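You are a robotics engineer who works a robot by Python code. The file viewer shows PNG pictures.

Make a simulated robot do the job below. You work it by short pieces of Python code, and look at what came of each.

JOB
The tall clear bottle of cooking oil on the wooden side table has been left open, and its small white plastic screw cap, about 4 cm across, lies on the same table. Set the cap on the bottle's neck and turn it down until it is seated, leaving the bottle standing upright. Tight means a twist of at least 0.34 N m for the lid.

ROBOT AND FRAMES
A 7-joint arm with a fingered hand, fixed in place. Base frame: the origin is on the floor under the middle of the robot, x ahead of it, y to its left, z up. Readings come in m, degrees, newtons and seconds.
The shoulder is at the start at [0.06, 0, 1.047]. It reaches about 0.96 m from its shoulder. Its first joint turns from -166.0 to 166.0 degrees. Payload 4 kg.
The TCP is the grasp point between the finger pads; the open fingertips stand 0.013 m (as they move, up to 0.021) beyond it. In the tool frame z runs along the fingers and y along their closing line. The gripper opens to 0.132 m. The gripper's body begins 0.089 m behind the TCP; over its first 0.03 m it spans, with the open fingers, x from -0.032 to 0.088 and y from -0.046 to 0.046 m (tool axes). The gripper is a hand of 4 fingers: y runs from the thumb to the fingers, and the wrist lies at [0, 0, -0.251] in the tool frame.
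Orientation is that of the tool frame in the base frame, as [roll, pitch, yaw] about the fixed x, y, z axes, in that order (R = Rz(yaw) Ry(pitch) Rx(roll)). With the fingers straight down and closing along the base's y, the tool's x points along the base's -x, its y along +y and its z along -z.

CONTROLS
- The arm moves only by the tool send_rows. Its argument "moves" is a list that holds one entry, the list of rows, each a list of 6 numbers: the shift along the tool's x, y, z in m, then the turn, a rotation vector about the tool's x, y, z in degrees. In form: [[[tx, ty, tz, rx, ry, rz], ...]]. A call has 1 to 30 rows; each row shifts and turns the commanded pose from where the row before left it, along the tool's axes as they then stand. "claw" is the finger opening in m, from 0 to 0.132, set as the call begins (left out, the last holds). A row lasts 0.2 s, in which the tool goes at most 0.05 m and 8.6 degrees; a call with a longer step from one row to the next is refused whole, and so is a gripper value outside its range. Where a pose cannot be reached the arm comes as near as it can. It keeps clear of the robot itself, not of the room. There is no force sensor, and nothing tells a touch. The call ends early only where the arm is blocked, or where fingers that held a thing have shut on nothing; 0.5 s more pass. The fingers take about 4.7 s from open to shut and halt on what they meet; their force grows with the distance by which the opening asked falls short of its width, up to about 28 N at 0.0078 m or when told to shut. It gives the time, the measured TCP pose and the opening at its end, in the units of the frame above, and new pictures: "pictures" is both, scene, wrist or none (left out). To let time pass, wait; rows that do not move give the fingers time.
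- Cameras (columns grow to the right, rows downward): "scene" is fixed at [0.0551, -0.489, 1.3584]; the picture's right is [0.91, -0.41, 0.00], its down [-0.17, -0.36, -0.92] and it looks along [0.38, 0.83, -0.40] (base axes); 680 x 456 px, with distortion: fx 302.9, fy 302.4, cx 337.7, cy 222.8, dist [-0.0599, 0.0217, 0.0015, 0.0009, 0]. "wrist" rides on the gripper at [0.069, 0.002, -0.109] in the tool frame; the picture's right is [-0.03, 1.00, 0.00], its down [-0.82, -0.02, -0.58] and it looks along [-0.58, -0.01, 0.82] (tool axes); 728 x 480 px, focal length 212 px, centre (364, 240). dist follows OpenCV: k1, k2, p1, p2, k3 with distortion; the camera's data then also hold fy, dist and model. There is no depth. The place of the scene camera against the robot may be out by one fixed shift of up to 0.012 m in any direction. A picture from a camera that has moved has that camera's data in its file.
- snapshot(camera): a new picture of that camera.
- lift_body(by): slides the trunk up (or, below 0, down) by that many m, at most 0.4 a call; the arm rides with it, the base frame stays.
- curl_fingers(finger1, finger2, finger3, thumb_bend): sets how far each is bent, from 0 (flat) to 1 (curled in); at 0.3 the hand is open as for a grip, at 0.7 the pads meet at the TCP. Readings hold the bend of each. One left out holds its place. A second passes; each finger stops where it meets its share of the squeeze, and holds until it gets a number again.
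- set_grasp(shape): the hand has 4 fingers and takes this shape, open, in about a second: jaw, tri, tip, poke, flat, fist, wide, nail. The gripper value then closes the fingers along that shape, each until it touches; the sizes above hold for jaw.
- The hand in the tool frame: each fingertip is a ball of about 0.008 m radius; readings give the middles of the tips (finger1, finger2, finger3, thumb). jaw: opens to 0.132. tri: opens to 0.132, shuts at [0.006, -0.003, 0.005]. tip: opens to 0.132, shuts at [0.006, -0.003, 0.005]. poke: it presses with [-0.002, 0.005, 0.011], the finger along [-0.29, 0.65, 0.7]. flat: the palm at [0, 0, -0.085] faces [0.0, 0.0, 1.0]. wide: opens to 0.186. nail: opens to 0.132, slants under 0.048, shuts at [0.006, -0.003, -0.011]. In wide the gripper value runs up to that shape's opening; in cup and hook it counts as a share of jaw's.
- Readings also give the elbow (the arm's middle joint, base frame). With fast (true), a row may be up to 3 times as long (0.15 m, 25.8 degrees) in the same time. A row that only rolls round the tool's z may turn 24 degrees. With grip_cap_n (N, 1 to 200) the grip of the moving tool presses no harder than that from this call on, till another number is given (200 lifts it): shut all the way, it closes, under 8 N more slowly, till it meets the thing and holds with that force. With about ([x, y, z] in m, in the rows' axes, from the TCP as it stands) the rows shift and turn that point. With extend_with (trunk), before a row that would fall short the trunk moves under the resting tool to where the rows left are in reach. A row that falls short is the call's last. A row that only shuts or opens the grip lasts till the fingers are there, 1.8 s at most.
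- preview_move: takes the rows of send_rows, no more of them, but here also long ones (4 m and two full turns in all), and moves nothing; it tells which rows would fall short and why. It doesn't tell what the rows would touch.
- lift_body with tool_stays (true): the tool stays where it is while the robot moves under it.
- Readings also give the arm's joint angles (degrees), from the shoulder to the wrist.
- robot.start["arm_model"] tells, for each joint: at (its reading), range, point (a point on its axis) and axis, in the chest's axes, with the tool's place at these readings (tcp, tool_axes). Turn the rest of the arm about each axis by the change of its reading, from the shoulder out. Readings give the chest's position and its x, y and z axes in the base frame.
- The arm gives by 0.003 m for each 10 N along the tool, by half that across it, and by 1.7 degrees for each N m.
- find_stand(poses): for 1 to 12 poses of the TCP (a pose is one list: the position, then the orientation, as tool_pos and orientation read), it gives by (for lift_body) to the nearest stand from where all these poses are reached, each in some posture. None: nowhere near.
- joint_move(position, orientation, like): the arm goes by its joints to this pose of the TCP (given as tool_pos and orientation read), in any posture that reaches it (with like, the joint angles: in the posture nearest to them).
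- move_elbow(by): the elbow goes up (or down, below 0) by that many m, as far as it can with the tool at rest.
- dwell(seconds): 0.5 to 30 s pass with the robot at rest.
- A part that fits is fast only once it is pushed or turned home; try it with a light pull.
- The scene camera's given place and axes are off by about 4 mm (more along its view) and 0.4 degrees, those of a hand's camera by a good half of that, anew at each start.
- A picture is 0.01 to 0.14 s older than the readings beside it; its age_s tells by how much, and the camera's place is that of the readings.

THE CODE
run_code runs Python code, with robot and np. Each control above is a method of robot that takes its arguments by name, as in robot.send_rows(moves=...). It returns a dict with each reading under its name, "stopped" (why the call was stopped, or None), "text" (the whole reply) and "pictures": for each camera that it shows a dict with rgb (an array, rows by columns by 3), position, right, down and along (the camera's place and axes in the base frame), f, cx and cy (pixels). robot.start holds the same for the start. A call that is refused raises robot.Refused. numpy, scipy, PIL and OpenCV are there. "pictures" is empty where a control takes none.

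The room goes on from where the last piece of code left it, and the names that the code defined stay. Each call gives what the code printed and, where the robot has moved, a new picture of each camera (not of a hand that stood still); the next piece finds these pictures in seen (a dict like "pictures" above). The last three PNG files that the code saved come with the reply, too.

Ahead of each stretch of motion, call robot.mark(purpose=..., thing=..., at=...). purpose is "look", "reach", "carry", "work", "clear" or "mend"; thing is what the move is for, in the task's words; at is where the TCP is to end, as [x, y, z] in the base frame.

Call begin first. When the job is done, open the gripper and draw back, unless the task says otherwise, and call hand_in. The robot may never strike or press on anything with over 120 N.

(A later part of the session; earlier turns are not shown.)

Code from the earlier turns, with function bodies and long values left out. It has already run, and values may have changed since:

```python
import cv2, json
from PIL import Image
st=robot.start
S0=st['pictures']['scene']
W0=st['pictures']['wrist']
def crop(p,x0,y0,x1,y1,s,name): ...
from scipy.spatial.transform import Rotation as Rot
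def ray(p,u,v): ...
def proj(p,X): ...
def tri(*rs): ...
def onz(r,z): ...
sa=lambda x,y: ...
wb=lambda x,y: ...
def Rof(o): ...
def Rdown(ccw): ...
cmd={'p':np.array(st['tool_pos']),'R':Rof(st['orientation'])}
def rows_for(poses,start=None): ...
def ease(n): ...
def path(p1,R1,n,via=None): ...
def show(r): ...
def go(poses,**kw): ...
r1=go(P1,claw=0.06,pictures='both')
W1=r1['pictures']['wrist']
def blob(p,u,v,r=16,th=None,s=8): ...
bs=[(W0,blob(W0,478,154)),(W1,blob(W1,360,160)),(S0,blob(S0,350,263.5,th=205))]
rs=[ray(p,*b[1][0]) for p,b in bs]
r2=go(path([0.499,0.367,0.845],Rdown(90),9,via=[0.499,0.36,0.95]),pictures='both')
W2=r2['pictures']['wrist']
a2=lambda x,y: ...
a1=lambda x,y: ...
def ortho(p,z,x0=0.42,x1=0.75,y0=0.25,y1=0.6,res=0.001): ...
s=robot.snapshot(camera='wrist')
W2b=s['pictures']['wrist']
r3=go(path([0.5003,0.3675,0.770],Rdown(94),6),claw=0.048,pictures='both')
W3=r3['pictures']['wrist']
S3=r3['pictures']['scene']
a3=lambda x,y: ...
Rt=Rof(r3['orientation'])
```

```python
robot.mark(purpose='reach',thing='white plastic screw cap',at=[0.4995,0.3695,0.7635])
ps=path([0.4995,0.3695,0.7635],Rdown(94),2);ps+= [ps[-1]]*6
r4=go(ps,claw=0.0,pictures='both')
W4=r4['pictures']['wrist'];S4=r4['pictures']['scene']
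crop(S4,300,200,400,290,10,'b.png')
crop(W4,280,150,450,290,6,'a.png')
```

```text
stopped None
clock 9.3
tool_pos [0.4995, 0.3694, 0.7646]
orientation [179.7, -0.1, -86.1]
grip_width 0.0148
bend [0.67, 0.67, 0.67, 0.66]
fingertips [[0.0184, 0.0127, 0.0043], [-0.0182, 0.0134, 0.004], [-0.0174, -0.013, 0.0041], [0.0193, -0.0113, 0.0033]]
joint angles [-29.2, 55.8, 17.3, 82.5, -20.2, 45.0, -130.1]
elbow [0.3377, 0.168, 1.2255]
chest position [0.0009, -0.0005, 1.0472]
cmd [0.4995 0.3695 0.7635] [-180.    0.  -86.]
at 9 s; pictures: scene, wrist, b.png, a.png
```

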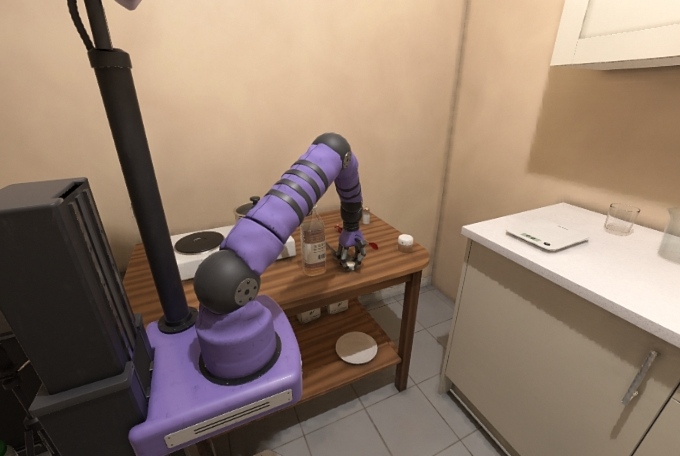

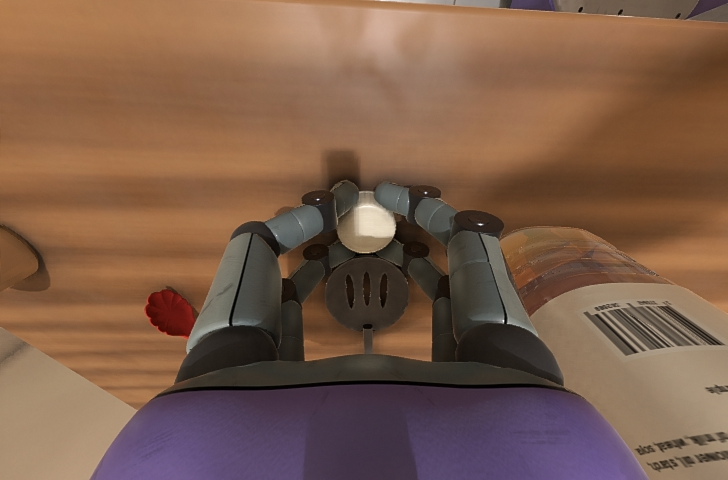

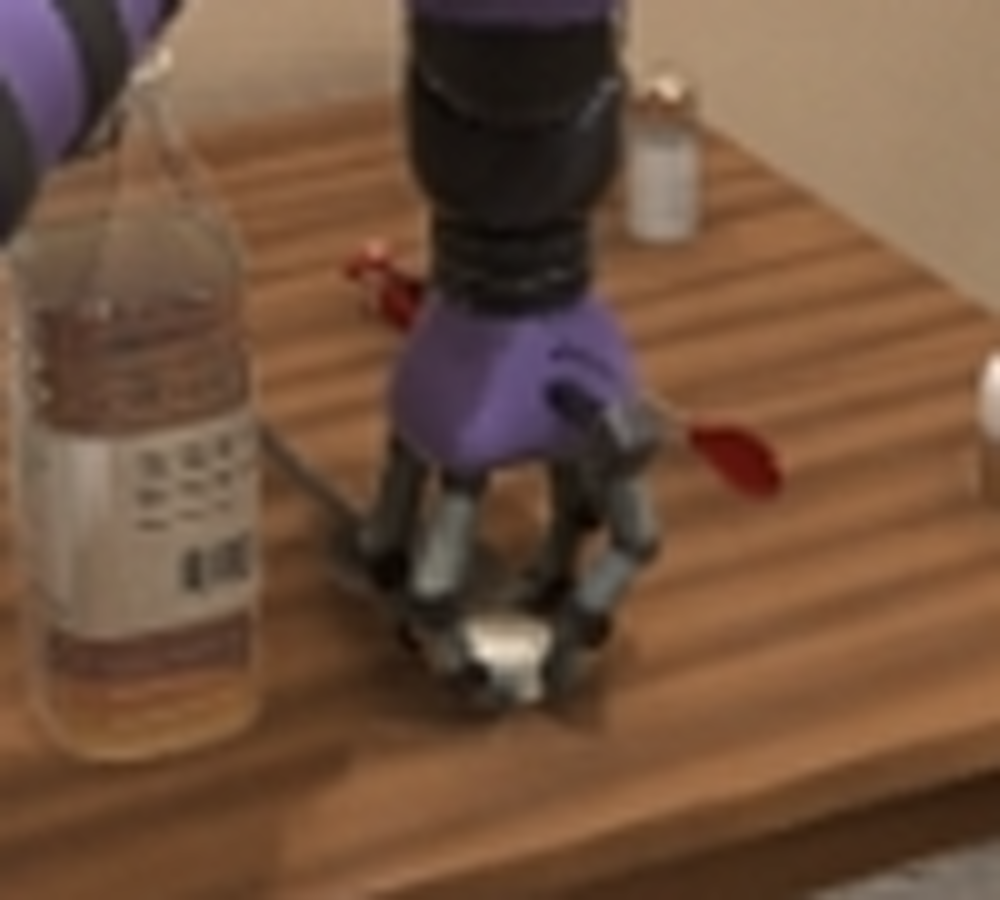

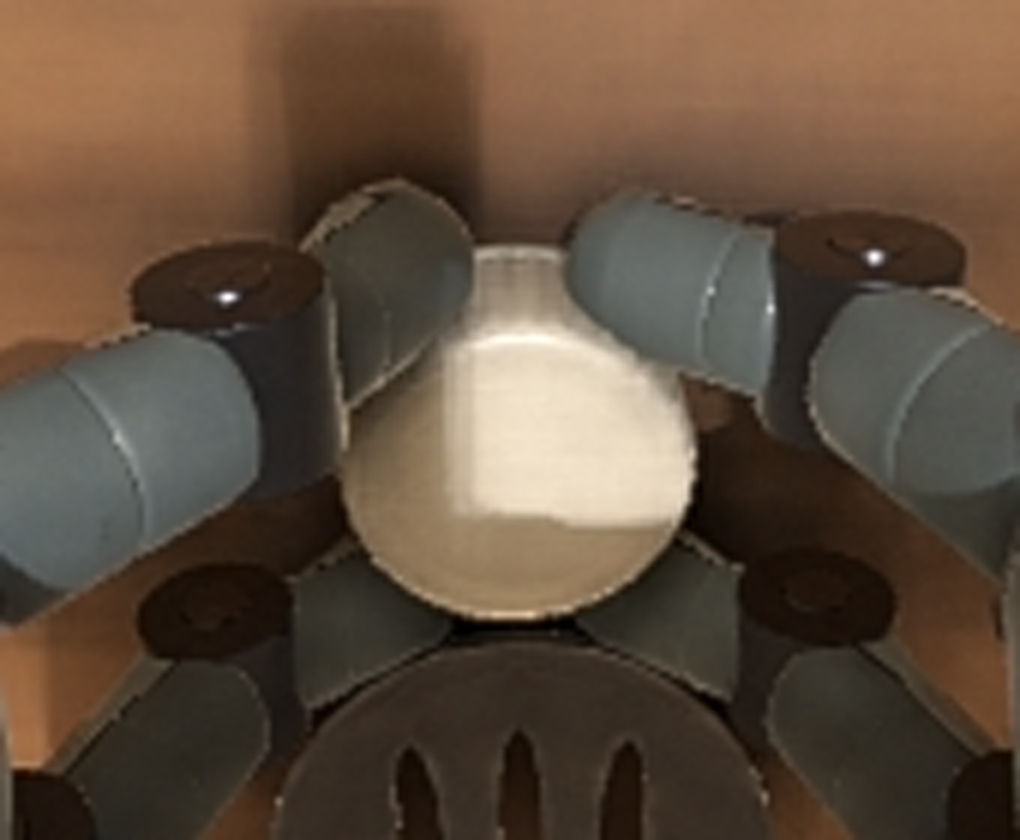

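```python
def bez(ctrl,R1,n):
    from math import comb
    C=[cmd['p']]+[np.array(c,float) for c in ctrl];k=len(C)-1
    R0=cmd['R'];rv=(R0.inv()*R1).as_rotvec()
    return [(sum(comb(k,i)*s**i*(1-s)**(k-i)*C[i] for i in range(k+1)),R0*Rot.from_rotvec(rv*s*s*(3-2*s))) for s in ease(n)]
robot.mark(purpose='carry',thing='white plastic screw cap',at=[0.368,0.412,1.03])
ps=bez([[0.4995,0.350,0.79],[0.505,0.355,1.0],[0.48,0.352,1.06],[0.434,0.361,1.06]],Rdown(125),14)
print(np.array([p for p,_ in ps]))
r5=go(ps,pictures='both')
W5=r5['pictures']['wrist'];S5=r5['pictures']['scene']
crop(S5,280,150,380,290,8,'b.png')
crop(W5,280,160,460,350,6,'a.png')
```

```text
[[0.4995 0.3664 0.77  ]
 [0.4997 0.3631 0.7836]
 [0.4998 0.36   0.8057]
 [0.4995 0.3576 0.8362]
 [0.4986 0.3558 0.8729]
 [0.4964 0.3547 0.9126]
 [0.4926 0.3543 0.9515]
 [0.487  0.3543 0.9863]
 [0.4796 0.3547 1.0145]
 [0.4708 0.3556 1.0353]
 [0.461  0.3567 1.0487]
 [0.451  0.3581 1.0562]
 [0.4417 0.3596 1.0593]
 [0.434  0.361  1.06  ]]
stopped None
clock 12.6
tool_pos [0.4339, 0.3597, 1.0593]
orientation [-179.9, -0.3, -55.0]
grip_width 0.0147
bend [0.67, 0.68, 0.68, 0.67]
fingertips [[0.0184, 0.0127, 0.0043], [-0.0182, 0.0134, 0.004], [-0.0174, -0.013, 0.0041], [0.0203, -0.0116, 0.0032]]
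joint angles [-21.9, 28.0, 33.3, 80.8, -15.7, 75.7, -159.0]
elbow [0.238, 0.0959, 1.359]
chest position [0.0009, -0.0005, 1.0475]
cmd [0.434 0.361 1.06 ] [180.   0. -55.]
at 13 s; pictures: scene, wrist, b.png, a.png
```

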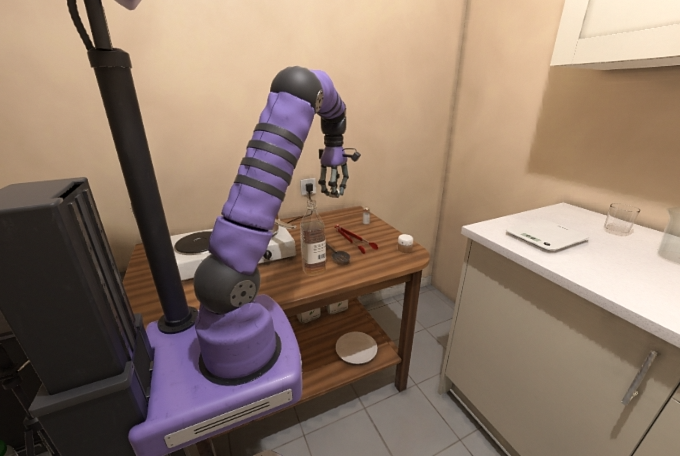

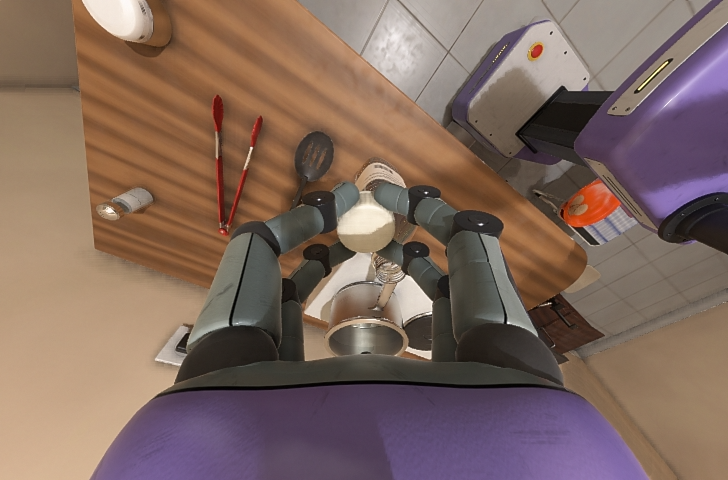

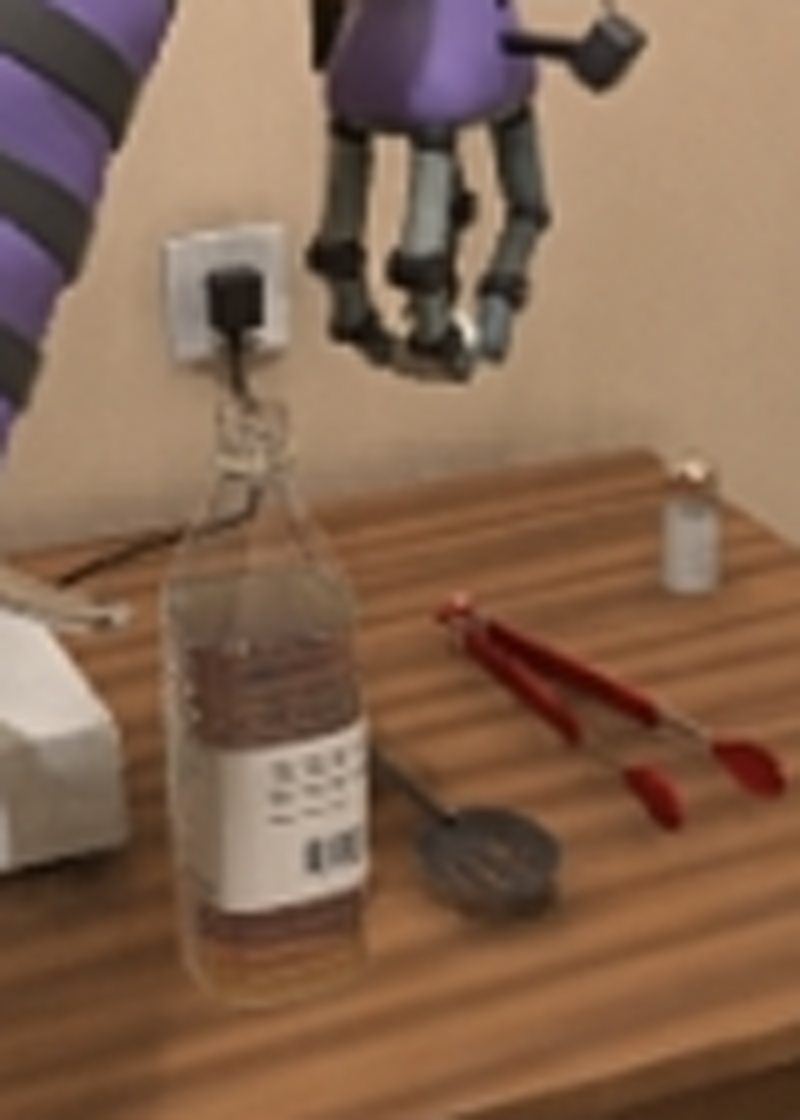

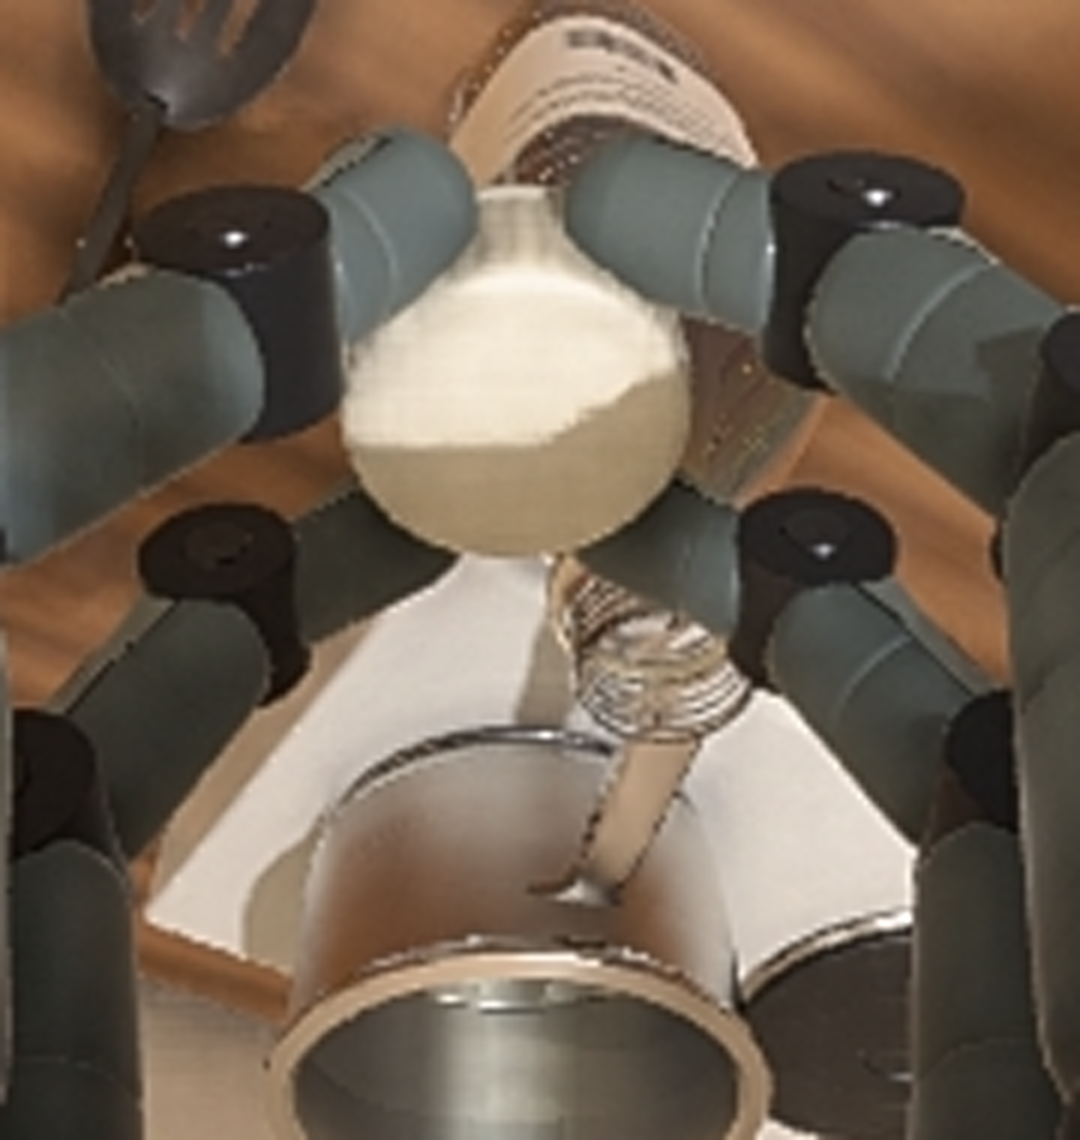

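```python
def avg(cam,n=6):
    ps=[robot.snapshot(camera=cam)['pictures'][cam] for _ in range(n)]
    p=dict(ps[-1]);p['rgb']=np.mean([q['rgb'].astype(float) for q in ps],0).round().astype(np.uint8);return p
W5a=avg('wrist');S5a=avg('scene')
print(W5a['position'],W5['position'])
crop(W5a,360,240,420,295,16,'a.png')
crop(W0,585,70,650,125,16,'b.png')
Image.fromarray(np.hstack([ortho(p,0.755,0.3,0.8,0.25,0.8) for p in (W0,W1,W5a)])).save('c.png')
```

```text
[0.4704 0.3048 1.1693] [0.4704 0.3048 1.1693]
at 13 s; pictures: a.png, b.png, c.png
```

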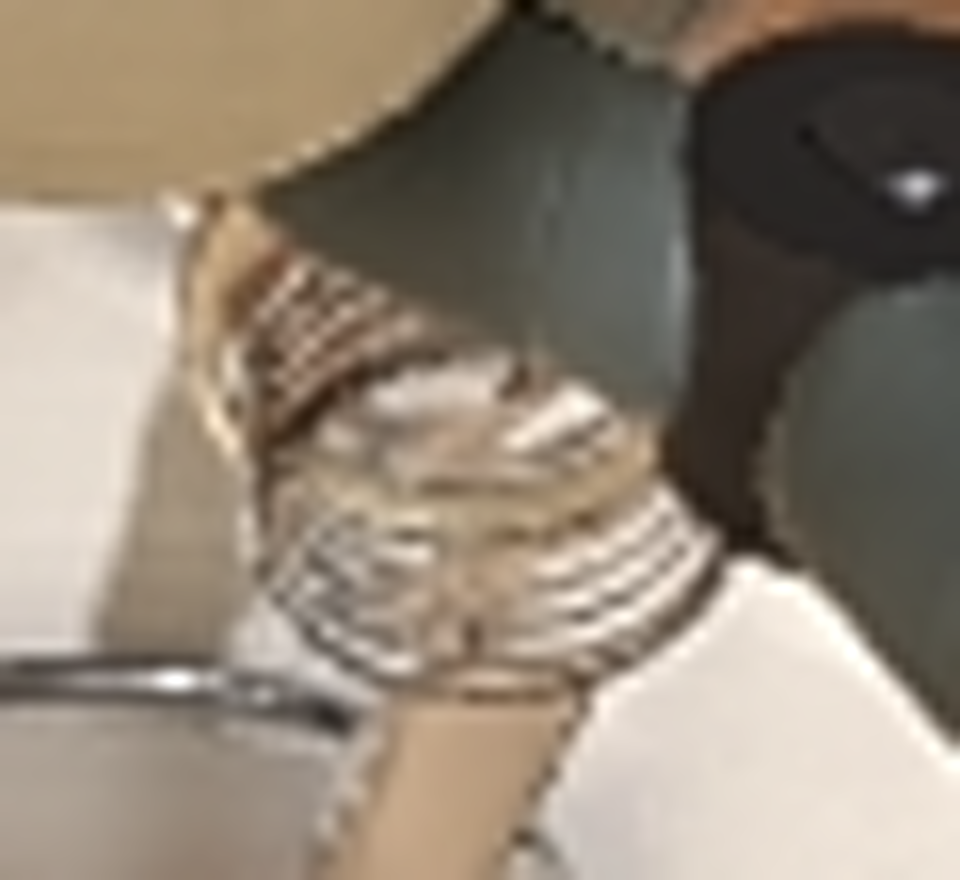

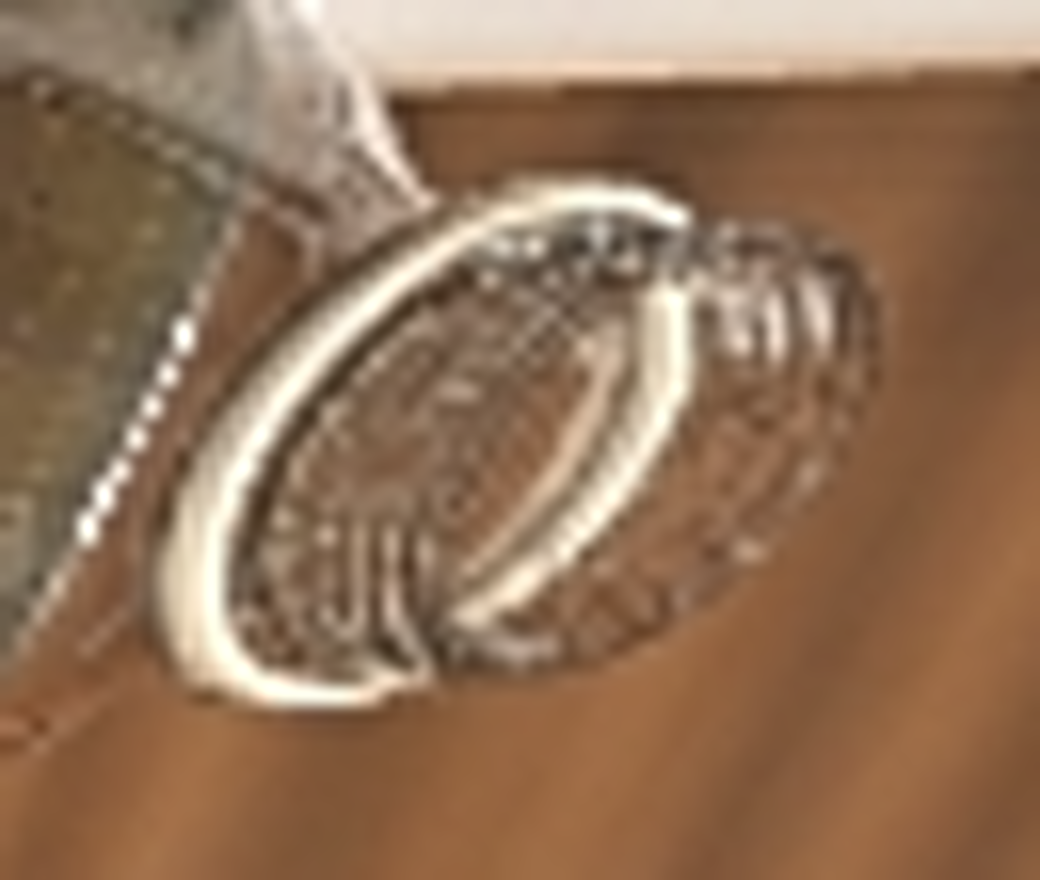

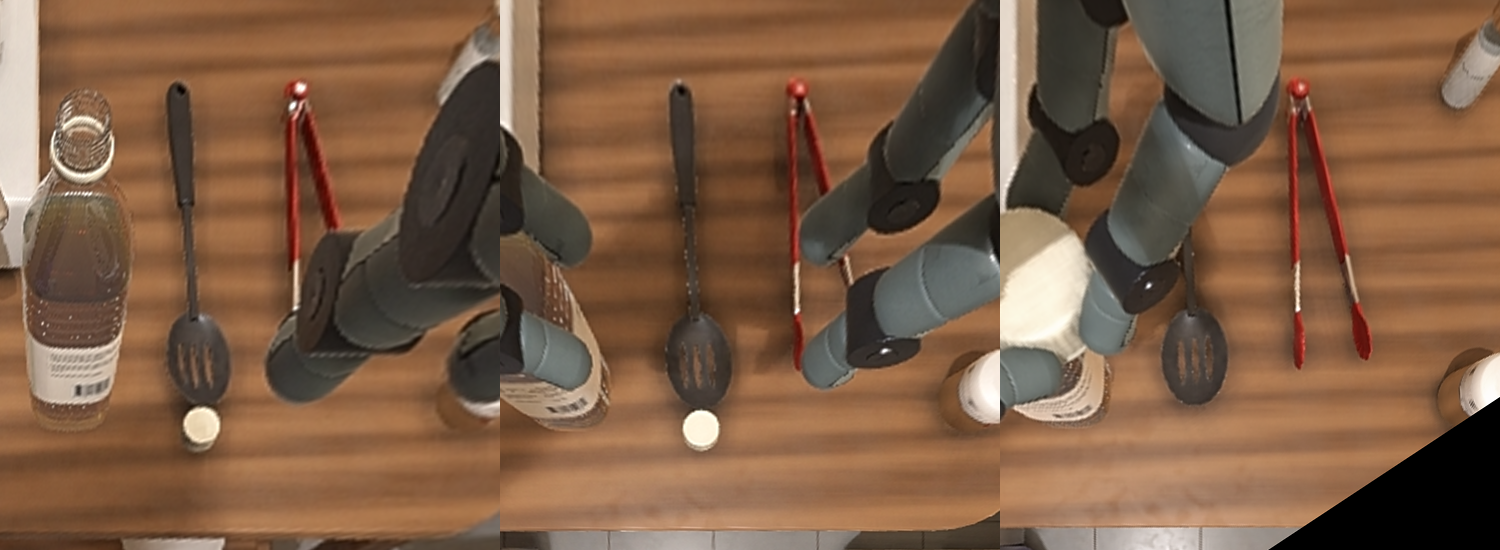

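```python
from scipy.optimize import least_squares
n5=lambda x,y:(360+x/16-.5,240+y/16-.5)
n0=lambda x,y:(585+x/16-.5,70+y/16-.5)
rim5=[n5(*q) for q in [(258,520),(265,585),(310,640),(380,682),(480,700),(590,685),(670,640),(722,565),(300,420),(360,375),(430,348)]]
rim0=[n0(*q) for q in [(760,226),(830,243),(868,290),(880,350),(862,430),(820,500),(760,565),(690,617),(610,660),(530,678),(450,670),(385,600),(375,540)]]
ring0=[n0(*q) for q in [(690,214),(600,180),(520,194),(430,245),(350,310),(270,405),(218,500),(203,590),(225,670),(300,708),(380,700),(692,350),(660,450),(580,550),(500,615)]]
ring5=[n5(*q) for q in [(200,240),(187,320),(195,400),(235,465),(320,515),(420,545),(540,540),(630,495),(660,440)]]
def circ(p,pts,z):
    X=np.array([onz(ray(p,*q),z)[:2] for q in pts])
    f=least_squares(lambda c:np.linalg.norm(X-c[:2],axis=1)-c[2],[*X.mean(0),.015])
    return f.x,round(float(np.std(f.fun)),4)
for z in [1.01,1.015,1.02,1.025,1.03]:
    print(z,'rim',circ(W0,rim0,z),circ(W5,rim5,z),onz(sa(291,215),z))
for z in [0.99,0.995,1.0,1.005,1.01]:
    print(z,'ring',circ(W0,ring0,z),circ(W5,ring5,z))
crop(S5a,295,175,355,225,18,'a.png')
crop(W5a,80,80,420,250,4,'b.png')
crop(W1,280,140,480,310,6,'c.png')
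```

```text
1.01 rim (array([0.3702, 0.4204, 0.0168]), 0.0009) (array([0.3633, 0.4179, 0.0159]), 0.0003) [0.3851 0.4582 1.01  ]
1.015 rim (array([0.3699, 0.4152, 0.0165]), 0.0009) (array([0.3667, 0.4143, 0.0154]), 0.0003) [0.3804 0.4446 1.015 ]
1.02 rim (array([0.3696, 0.4101, 0.0163]), 0.0009) (array([0.37  , 0.4108, 0.0149]), 0.0003) [0.3757 0.431  1.02  ]
1.025 rim (array([0.3694, 0.405 , 0.016 ]), 0.0009) (array([0.3734, 0.4072, 0.0144]), 0.0003) [0.3709 0.4174 1.025 ]
1.03 rim (array([0.3691, 0.3999, 0.0158]), 0.0009) (array([0.3768, 0.4037, 0.0139]), 0.0002) [0.3662 0.4038 1.03  ]
0.99 ring (array([0.3699, 0.424 , 0.0188]), 0.0006) (array([0.3631, 0.4197, 0.0192]), 0.0008)
0.995 ring (array([0.3696, 0.4191, 0.0185]), 0.0006) (array([0.3661, 0.4165, 0.0187]), 0.0008)
1.0 ring (array([0.3694, 0.4142, 0.0182]), 0.0006) (array([0.3691, 0.4133, 0.0181]), 0.0007)
1.005 ring (array([0.3691, 0.4093, 0.018 ]), 0.0006) (array([0.3721, 0.4101, 0.0176]), 0.0007)
1.01 ring (array([0.3689, 0.4044, 0.0177]), 0.0006) (array([0.3751, 0.4069, 0.0171]), 0.0007)
at 13 s; pictures: a.png, b.png, c.png
```

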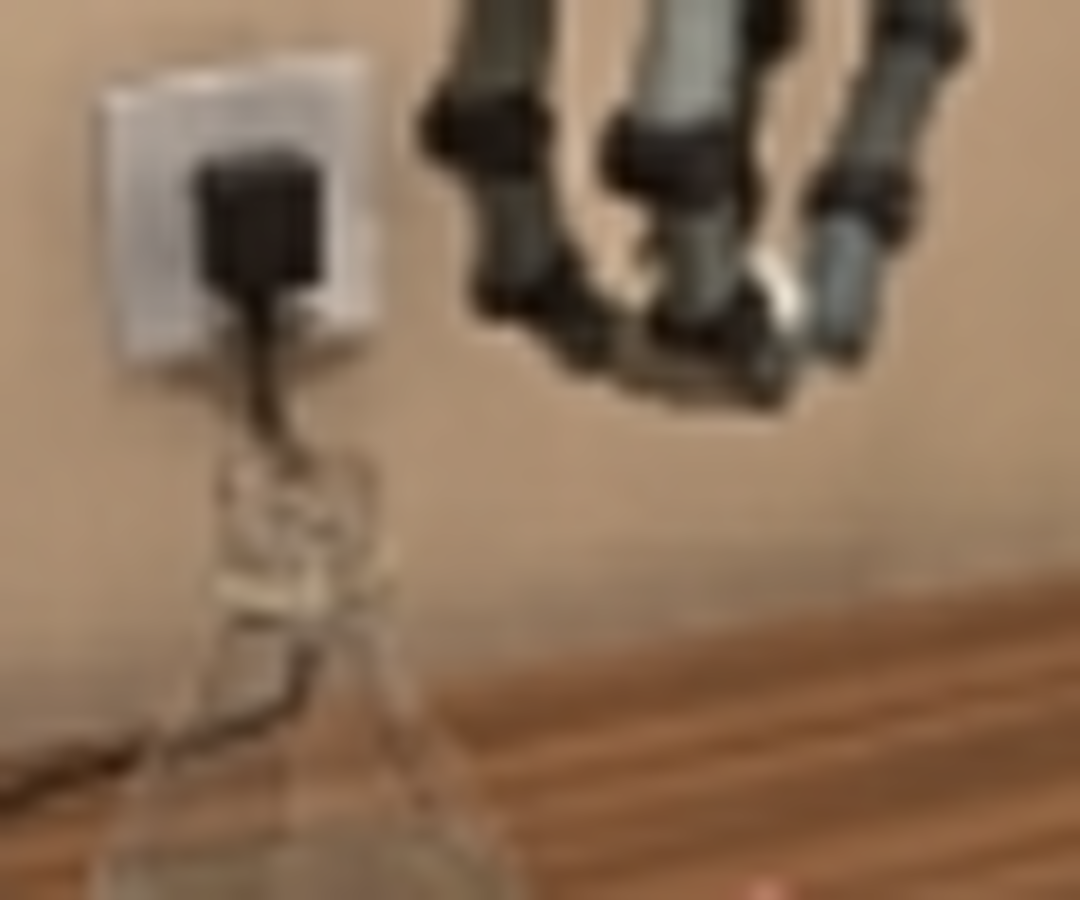

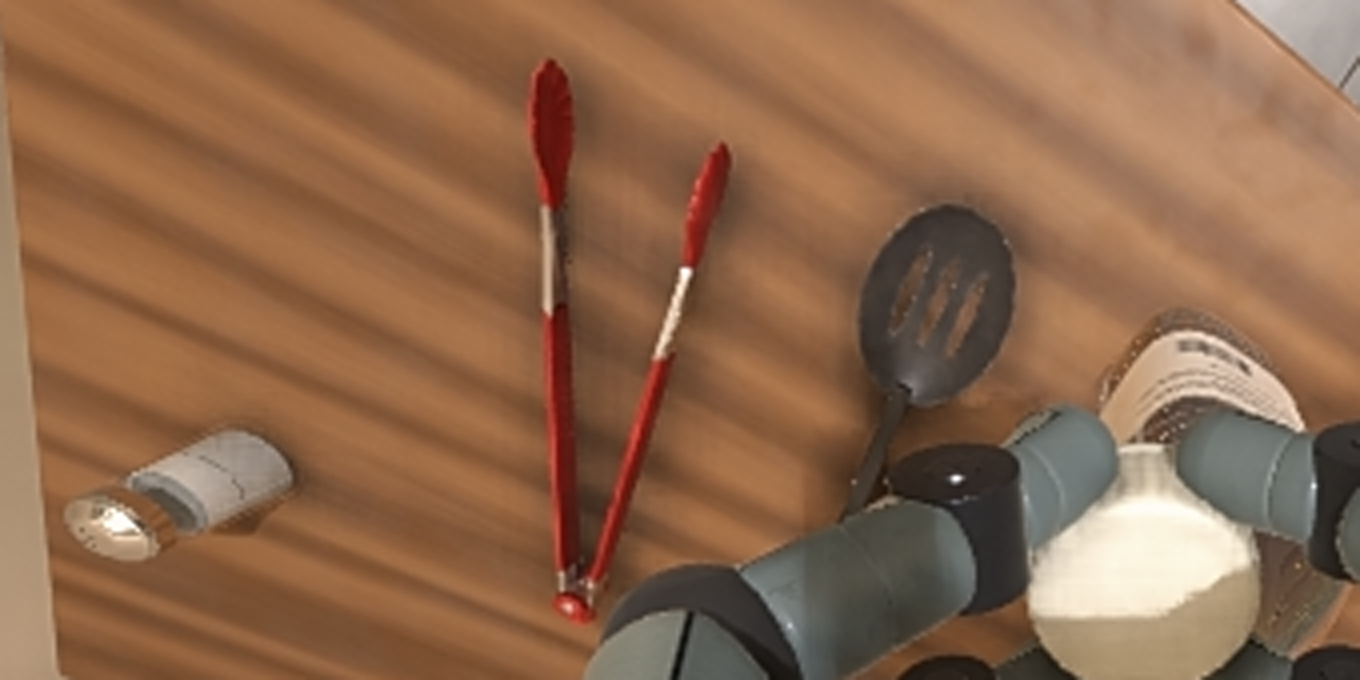

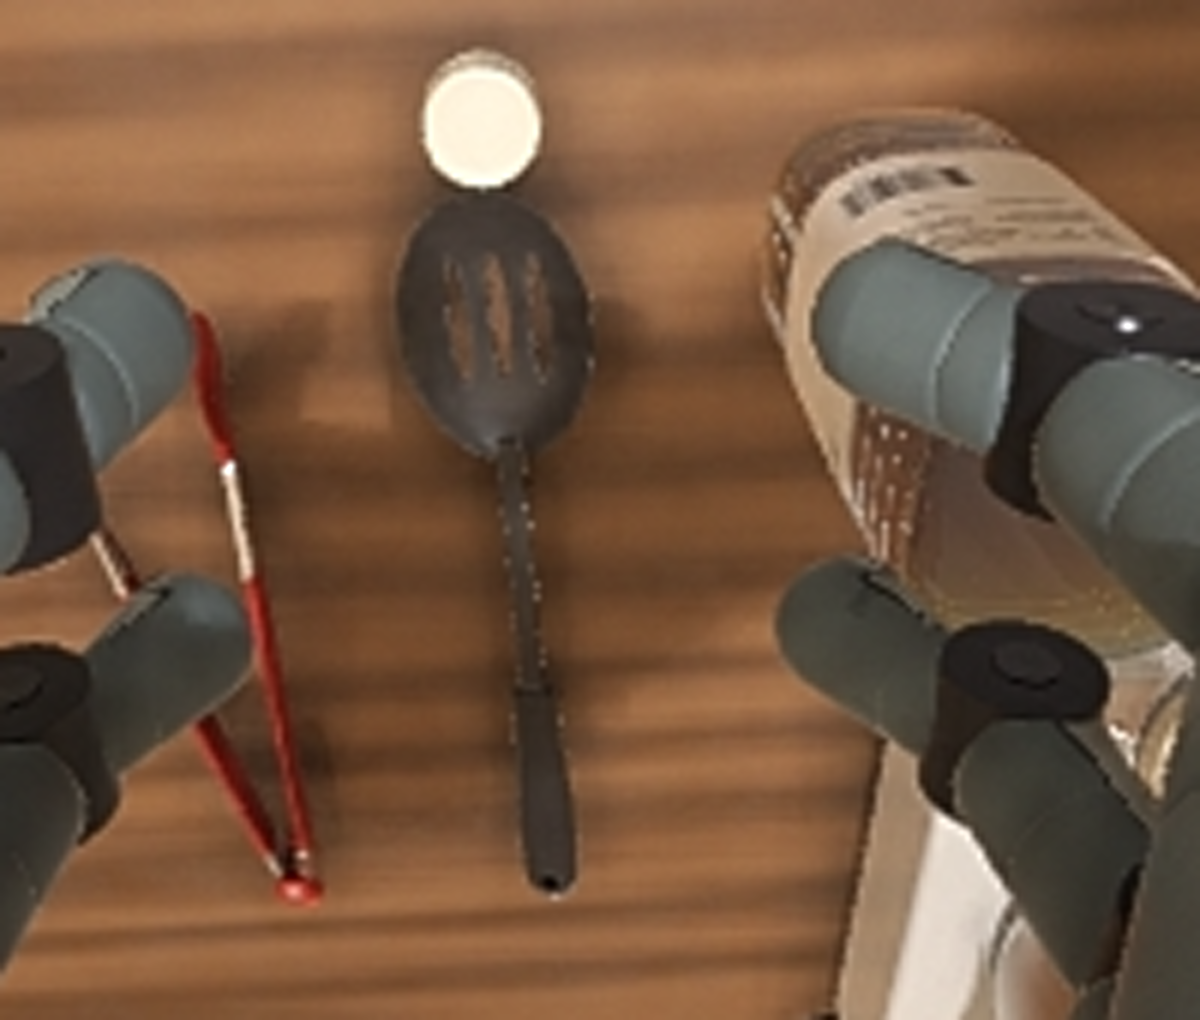

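```python
views={'0':(W0,st),'1':(W1,r1),'2':(W2,r2),'3':(W3,r3),'4':(W4,r4),'5':(W5,r5)}
cv=lambda x0,y0,s:(lambda x,y:(x0+x/s-.5,y0+y/s-.5))
c0=cv(440,20,5);c1=cv(280,140,6);c2=c1;c3=cv(280,150,6);c5=cv(80,80,4);cs=cv(270,170,7);cs5=cv(295,175,18);c5b=cv(280,160,6)
feats={
 'tongend':[('0',c0(722,830)),('1',c1(299,888)),('5',c5(574,606))],
 'tongA':[('0',c0(424,836)),('1',c1(248,578)),('5',c5(661,357))],
 'tongB':[('1',c1(229,462)),('5',c5(686,268))],
 'tongtip':[('1',c1(198,313)),('5',c5(723,143)),('s',cs(660,584))],
 'tongtip2':[('5',c5(551,60)),('s',cs(755,550))],
 'shaker':[('0',c0(672,1124)),('5',c5(108,528)),('s',cs(677,270))],
 'hole':[('0',c0(851,613)),('1',c1(550,881))],
 'spneck':[('0',c0(398,655)),('1',c1(510,441)),('2',c2(540,757))],
 'grip':[('0',c0(622,634)),('1',c1(534,690))],
 'corner':[('0',c0(840,1157)),('5',c5(62,675))],
}
circs={'rim':[('0',rim0[:11]),('5',rim5)],'ring':[('0',ring0),('5',ring5),('1',[c1(1140,745),c1(1150,710),c1(1142,775)])],
 'cap':[('0',[tuple(q) for q in bs[0][1][0][::40]]),('1',[c1(*q) for q in [(424,127),(541,126),(482,68),(483,187)]]),('2',[c2(*q) for q in [(381,258),(614,254),(497,143),(497,368)]]),('3',[c3(*q) for q in [(353,455),(691,450),(520,305),(520,594)]])]}
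held=[c5b(*q) for q in [(342,415),(692,405),(520,556),(518,262),(400,517),(640,515)]]
names=list(feats)
def cam(k,x):
    if k=='s':
        p=dict(S0);dR=Rot.from_rotvec(x[9:12]);p['position']=p['position']+x[6:9]
    else:
        p0,r=views[k];p=dict(p0);Rt=Rof(r['orientation']);i=12+6*list(views).index(k)
        dn=Rot.from_rotvec(x[i+3:i+6]);t=np.array(r['tool_pos'])
        dR=dn*Rot.from_rotvec(Rt.apply(x[3:6]));p['position']=t+x[i:i+3]+dn.apply(p['position']-t+Rt.apply(x[:3]))
    for a in('right','down','along'):p[a]=dR.apply(p[a])
    p['cx']=p['cx']-PP;p['cy']=p['cy']-PP
    return p
def solve():
    nv=len(views);o=12+6*nv
    def res(x):
        C={k:cam(k,x) for k in list(views)+['s']}
        out=[x[:3]/.0015,x[3:6]/np.radians(.2),x[6:9]/.007,x[9:12]/np.radians(.3),(x[12:o].reshape(-1,6)/np.array([.0006]*3+[np.radians(.15)]*3)).ravel()]
        bx,by,zr,rr,zg,rg,cx,cy,cz,cr,hx,hy,hz=x[o:o+13]
        for n,(c,z,r) in {'rim':((bx,by),zr,rr),'ring':((bx,by),zg,rg),'cap':((cx,cy),cz,cr)}.items():
            for k,pts in circs[n]:
                X=np.array([onz(ray(C[k],*q),z) for q in pts]);dep=(X[0]-C[k]['position'])@C[k]['along']
                out.append((np.linalg.norm(X[:,:2]-c,axis=1)-r)/(dep/212*(0.4 if n=='cap' else 0.8)))
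        Rt=Rof(r5['orientation']);xx=x.copy();xx[12:o]=0;p=cam('5',xx)
        X=np.array([onz((Rt.inv().apply(a-r5['tool_pos']),Rt.inv().apply(d)),hz) for a,d in [ray(p,*q) for q in held]])
        out+= [(np.linalg.norm(X[:,:2]-[hx,hy],axis=1)-cr)/.0003,np.array([hx,hy])/.001]
        out.append((proj(C['s'],[cx,cy,cz])[0]-cs(563,658))/.4)
        out.append((proj(C['s'],[bx,by,zg])[0]-cs(291,253))/.5)
        out.append((proj(C['s'],[bx,by,zr])[0]-cs5(297,470))/.6)
        out.append((proj(C['s'],Rt.apply([.0203,-.0116,.0032])+r5['tool_pos'])[0]-cs5(832,325))/.6)
        out.append((proj(C['s'],Rt.apply([-.0182,.0134,.004])+r5['tool_pos'])[0]-cs5(590,335))/.8)
        R1=Rof(r1['orientation']);cs1=cv(290,140,7)
        for t,q in [([.018,.038,.005],(395,419)),([.018,-.038,.005],(543,396)),([-.018,-.038,.005],(502,374))]:
            out.append((proj(C['s'],R1.apply(t)+r1['tool_pos'])[0]-cs1(*q))/.5)
        for j,n in enumerate(names):
            for k,uv in feats[n]: out.append((proj(C[k],x[o+13+3*j:o+16+3*j])[0]-uv)/.6)
        return np.concatenate(out)
    x0=np.concatenate([np.zeros(o),[.37,.412,1.02,.015,1.0,.018,.5,.37,.766,.018,0,0,0]]+[tri(*[ray(S0 if k=='s' else views[k][0],*uv) for k,uv in feats[n]])[0] for n in names])
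    f=least_squares(res,x0,loss='soft_l1',x_scale=1e-3)
    sd=np.sqrt(np.diag(np.linalg.inv(f.jac.T@f.jac)))
    print('rms',np.sqrt(np.mean(f.fun**2)),'mount',f.x[:3],np.degrees(f.x[3:6]),'scene',f.x[6:9],np.degrees(f.x[9:12]))
    print(f.x[o:o+13]);print(sd[o:o+13]);return f.x
for PP in (0,0.5): X=solve()
```

```text
rms 0.5613350663245383 mount [ 0.0005 -0.0006 -0.0005] [-0.0997 -0.0869  0.1188] scene [ 0.0001 -0.0044 -0.0007] [-0.1112 -0.0535 -0.0816]
[ 0.3711  0.4112  1.0213  0.0149  1.0035  0.0183  0.5005  0.3691  0.7691
  0.0173 -0.0012 -0.0001 -0.0043]
[0.0008 0.0012 0.0015 0.0003 0.0015 0.0003 0.0008 0.0012 0.0019 0.0002
 0.0012 0.0007 0.0018]
rms 0.5598778745472075 mount [ 0.0005 -0.001  -0.0004] [-0.0491 -0.0062  0.1406] scene [-0.0004 -0.0032 -0.0003] [-0.0608 -0.0653 -0.0407]
[ 0.3711  0.4113  1.0211  0.0149  1.0033  0.0184  0.5005  0.3693  0.7692
  0.0173 -0.0012 -0.0002 -0.0044]
[0.0009 0.0012 0.0015 0.0003 0.0015 0.0003 0.0008 0.0012 0.0019 0.0002
 0.0012 0.0007 0.0018]
at 13 s; pictures: none, as the robot has not moved
```

```python
B=np.array([0.3710,0.4112]);off=np.array([-0.0007,0,0])
def at(z,th,d=(0,0)):
    R=Rdown(th);return np.array([B[0]+d[0],B[1]+d[1],z])-R.apply(off),R
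p,R=at(1.043,140)
robot.mark(purpose='carry',thing='white plastic screw cap',at=[0.371,0.411,1.023])
r6=go(bez([[0.395,0.392,1.062],[0.371,0.411,1.06],p],R,8),pictures='both')
W6=r6['pictures']['wrist'];S6=avg('scene')
def overlay(p,cs_,x0,y0,x1,y1,s,name):
    im=cv2.resize(p['rgb'][y0:y1,x0:x1],None,fx=s,fy=s,interpolation=cv2.INTER_CUBIC)
    a=np.linspace(0,2*np.pi,48,endpoint=False)
    for c,r,col in cs_:
        uv=(proj(p,np.array(c)+r*np.stack([np.cos(a),np.sin(a),0*a],1))+.5-[x0,y0])*s
        for q in uv: cv2.circle(im,(int(q[0]),int(q[1])),2,col,-1)
    Image.fromarray(im).save(name)
def calib(r,S=None):
    xx=X.copy();xx[12:48]=0;old=views['5'];views['5']=(r['pictures']['wrist'],r);w=cam('5',xx);views['5']=old
    s=cam('s',xx);s['rgb']=(S or r['pictures']['scene'])['rgb'];return w,s
def check(r,S=None):
    w,s=calib(r,S);Rt=Rof(r['orientation'])
    L=[([*B,1.021],.0149,(0,255,0)),([*B,1.0034],.0183,(0,0,255)),(Rt.apply([-.0012,0,-.0044])+r['tool_pos'],.0173,(255,0,0)),(Rt.apply([-.0012,0,.015])+r['tool_pos'],.0173,(255,0,255))]
    overlay(w,L,315,150,420,265,9,'a.png');overlay(s,L,285,170,340,225,18,'b.png')
check(r6,S6)
```

```text
stopped None
clock 14.7
tool_pos [0.3704, 0.4116, 1.0427]
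orientation [179.8, 0.0, -40.2]
grip_width 0.0144
bend [0.67, 0.67, 0.68, 0.67]
fingertips [[0.0184, 0.0127, 0.0043], [-0.0182, 0.0134, 0.004], [-0.0174, -0.013, 0.0041], [0.0184, -0.0106, 0.0036]]
joint angles [-28.7, 28.8, 35.8, 83.5, -17.1, 73.4, -163.9]
elbow [0.2268, 0.1209, 1.3574]
chest position [0.0008, -0.0005, 1.0468]
cmd [0.3715 0.4108 1.043 ] [-180.    0.  -40.]
at 15 s; pictures: scene, wrist, a.png, b.png
```

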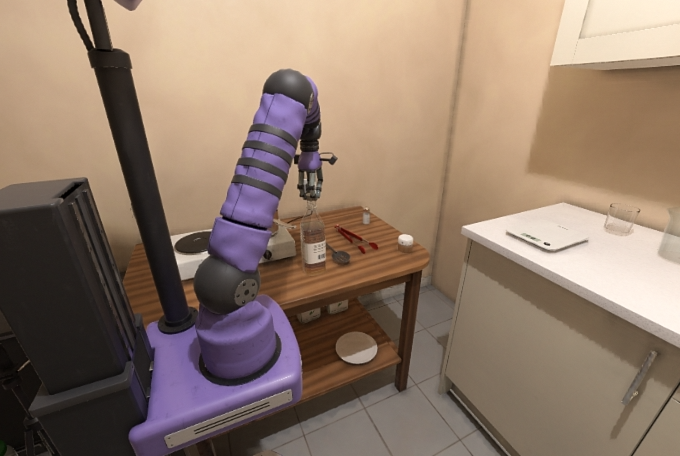

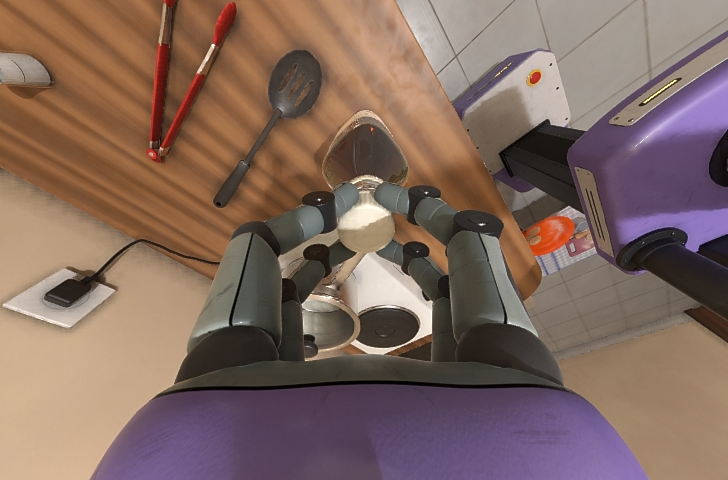

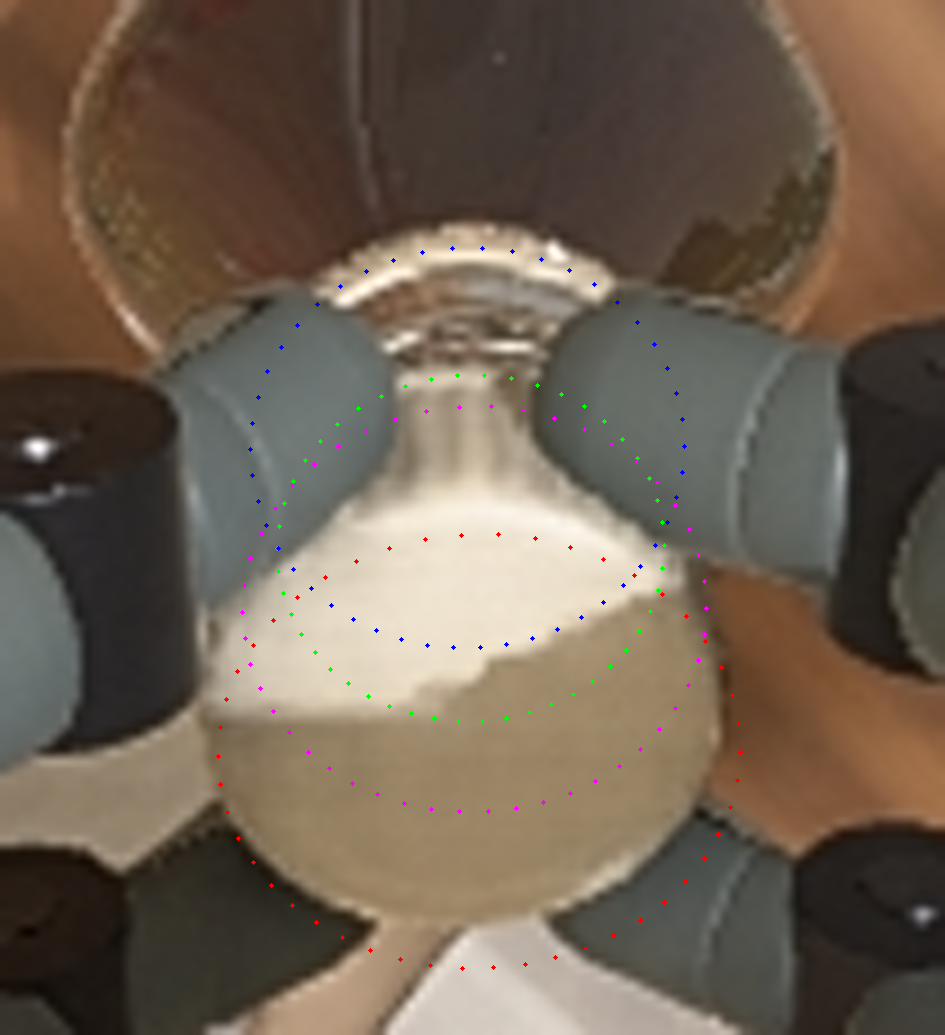

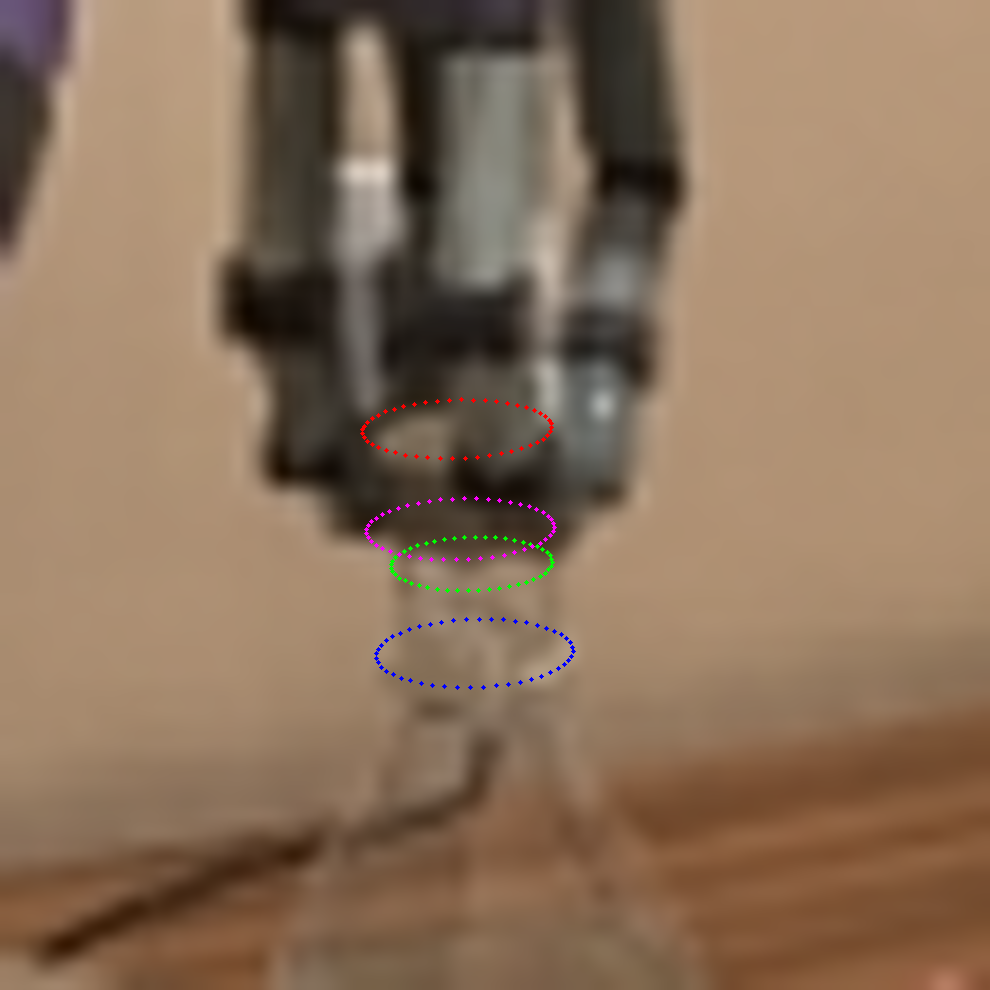

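```python
am=st['arm_model']
def fk(r):
    q=np.radians(np.array(r['joint angles'])-am['at']);p=np.array(am['tcp']);R=Rot.from_matrix(np.array(am['tool_axes']).T)
    for i in range(6,-1,-1):
        a=np.array(am['axis'][i]);Q=Rot.from_rotvec(a/np.linalg.norm(a)*q[i]);p=Q.apply(p-am['point'][i])+am['point'][i];R=Q*R
    return p+r['chest position'],R
cm=[([0.4205,0.0687,1.2407],0),([.492,.335,1.05],90),([.499,.367,.845],90),([.5003,.3675,.77],94),([.4995,.3695,.7635],94),([.434,.361,1.06],125),([.3715,.4108,1.043],140)]
for r,(p,th) in zip([st,r1,r2,r3,r4,r5,r6],cm):
    w=r['pictures']['wrist'];Rc=Rdown(th).inv();Rt=Rof(r['orientation']).inv()
    print('vs read',Rt.apply(w['position']-r['tool_pos']),Rt.apply(w['along']),'vs cmd',Rc.apply(w['position']-p),Rc.apply(w['along']),Rc.apply(w['right']),'fk-cmd',fk(r)[0]-p)
```

```text
vs read [ 0.0684  0.0033 -0.1095] [-0.5779 -0.0133  0.816 ] vs cmd [ 0.0684  0.0033 -0.1095] [-0.5779 -0.0133  0.816 ] [-0.0254  0.9997 -0.0017] fk-cmd [ 0.0002 -0.0006  0.0014]
vs read [ 0.0678  0.0021 -0.1102] [-0.5768 -0.0148  0.8168] vs cmd [ 0.0677  0.0011 -0.1101] [-0.574  -0.0124  0.8188] [-0.0238  0.9997 -0.0015] fk-cmd [ 0.0021 -0.0011  0.0017]
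vs read [ 0.0669  0.0013 -0.109 ] [-0.5772 -0.0144  0.8165] vs cmd [ 0.0649  0.0018 -0.1093] [-0.5786 -0.0154  0.8155] [-0.026   0.9997  0.0004] fk-cmd [-0.0002  0.0006  0.0007]
vs read [ 0.0678  0.0018 -0.1095] [-0.5775 -0.0154  0.8162] vs cmd [ 0.0667  0.0005 -0.1098] [-0.5761 -0.0121  0.8173] [-0.0266  0.9996 -0.0039] fk-cmd [0.0015 0.0002 0.0009]
vs read [ 0.0679  0.0012 -0.1068] [-0.5773 -0.0139  0.8164] vs cmd [ 0.0678  0.0007 -0.108 ] [-0.5759 -0.0106  0.8175] [-0.0266  0.9997 -0.0058] fk-cmd [ 0.0016 -0.001   0.0012]
vs read [ 0.0665  0.0014 -0.1097] [-0.5808 -0.0166  0.8138] vs cmd [ 0.0669  0.0024 -0.1093] [-0.5765 -0.018   0.8168] [-0.0264  0.9996  0.0034] fk-cmd [-0.0003 -0.001   0.0018]
vs read [ 0.0692  0.0002 -0.109 ] [-0.5771 -0.0135  0.8166] vs cmd [ 0.0678  0.0001 -0.1087] [-0.577  -0.0127  0.8166] [-0.0266  0.9996 -0.0033] fk-cmd [ 0.0003 -0.0005  0.0008]
at 15 s; pictures: none, as the robot has not moved
```

```python
B=np.array([0.3706,0.4105]);off=np.zeros(3)
r7=go([at(z,140) for z in (1.040,1.037,1.034,1.030,1.026,1.023)],pictures='both')
def look(r,tag=''):
    w=r['pictures']['wrist'];s=avg('scene',4);r['S']=s
    crop(w,300,140,435,270,7,'a.png');crop(s,280,160,350,290,8,'b.png')
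    print('fk',fk(r)[0])
look(r7)
```

```text
stopped None
clock 16.3
tool_pos [0.3707, 0.4109, 1.0329]
orientation [179.9, 0.2, -40.1]
grip_width 0.0156
bend [0.69, 0.7, 0.68, 0.66]
fingertips [[0.0178, 0.0114, 0.003], [-0.018, 0.0109, 0.0025], [-0.0174, -0.013, 0.0041], [0.0199, -0.0112, 0.0039]]
joint angles [-28.5, 29.3, 35.8, 84.9, -17.2, 71.5, -163.6]
elbow [0.2314, 0.1164, 1.3559]
chest position [-0.0001, -0.0011, 1.0467]
cmd [0.3706 0.4105 1.023 ] [-180.   -0.  -40.]
fk [0.3704 0.4105 1.032 ]
at 16 s; pictures: scene, wrist, a.png, b.png
```

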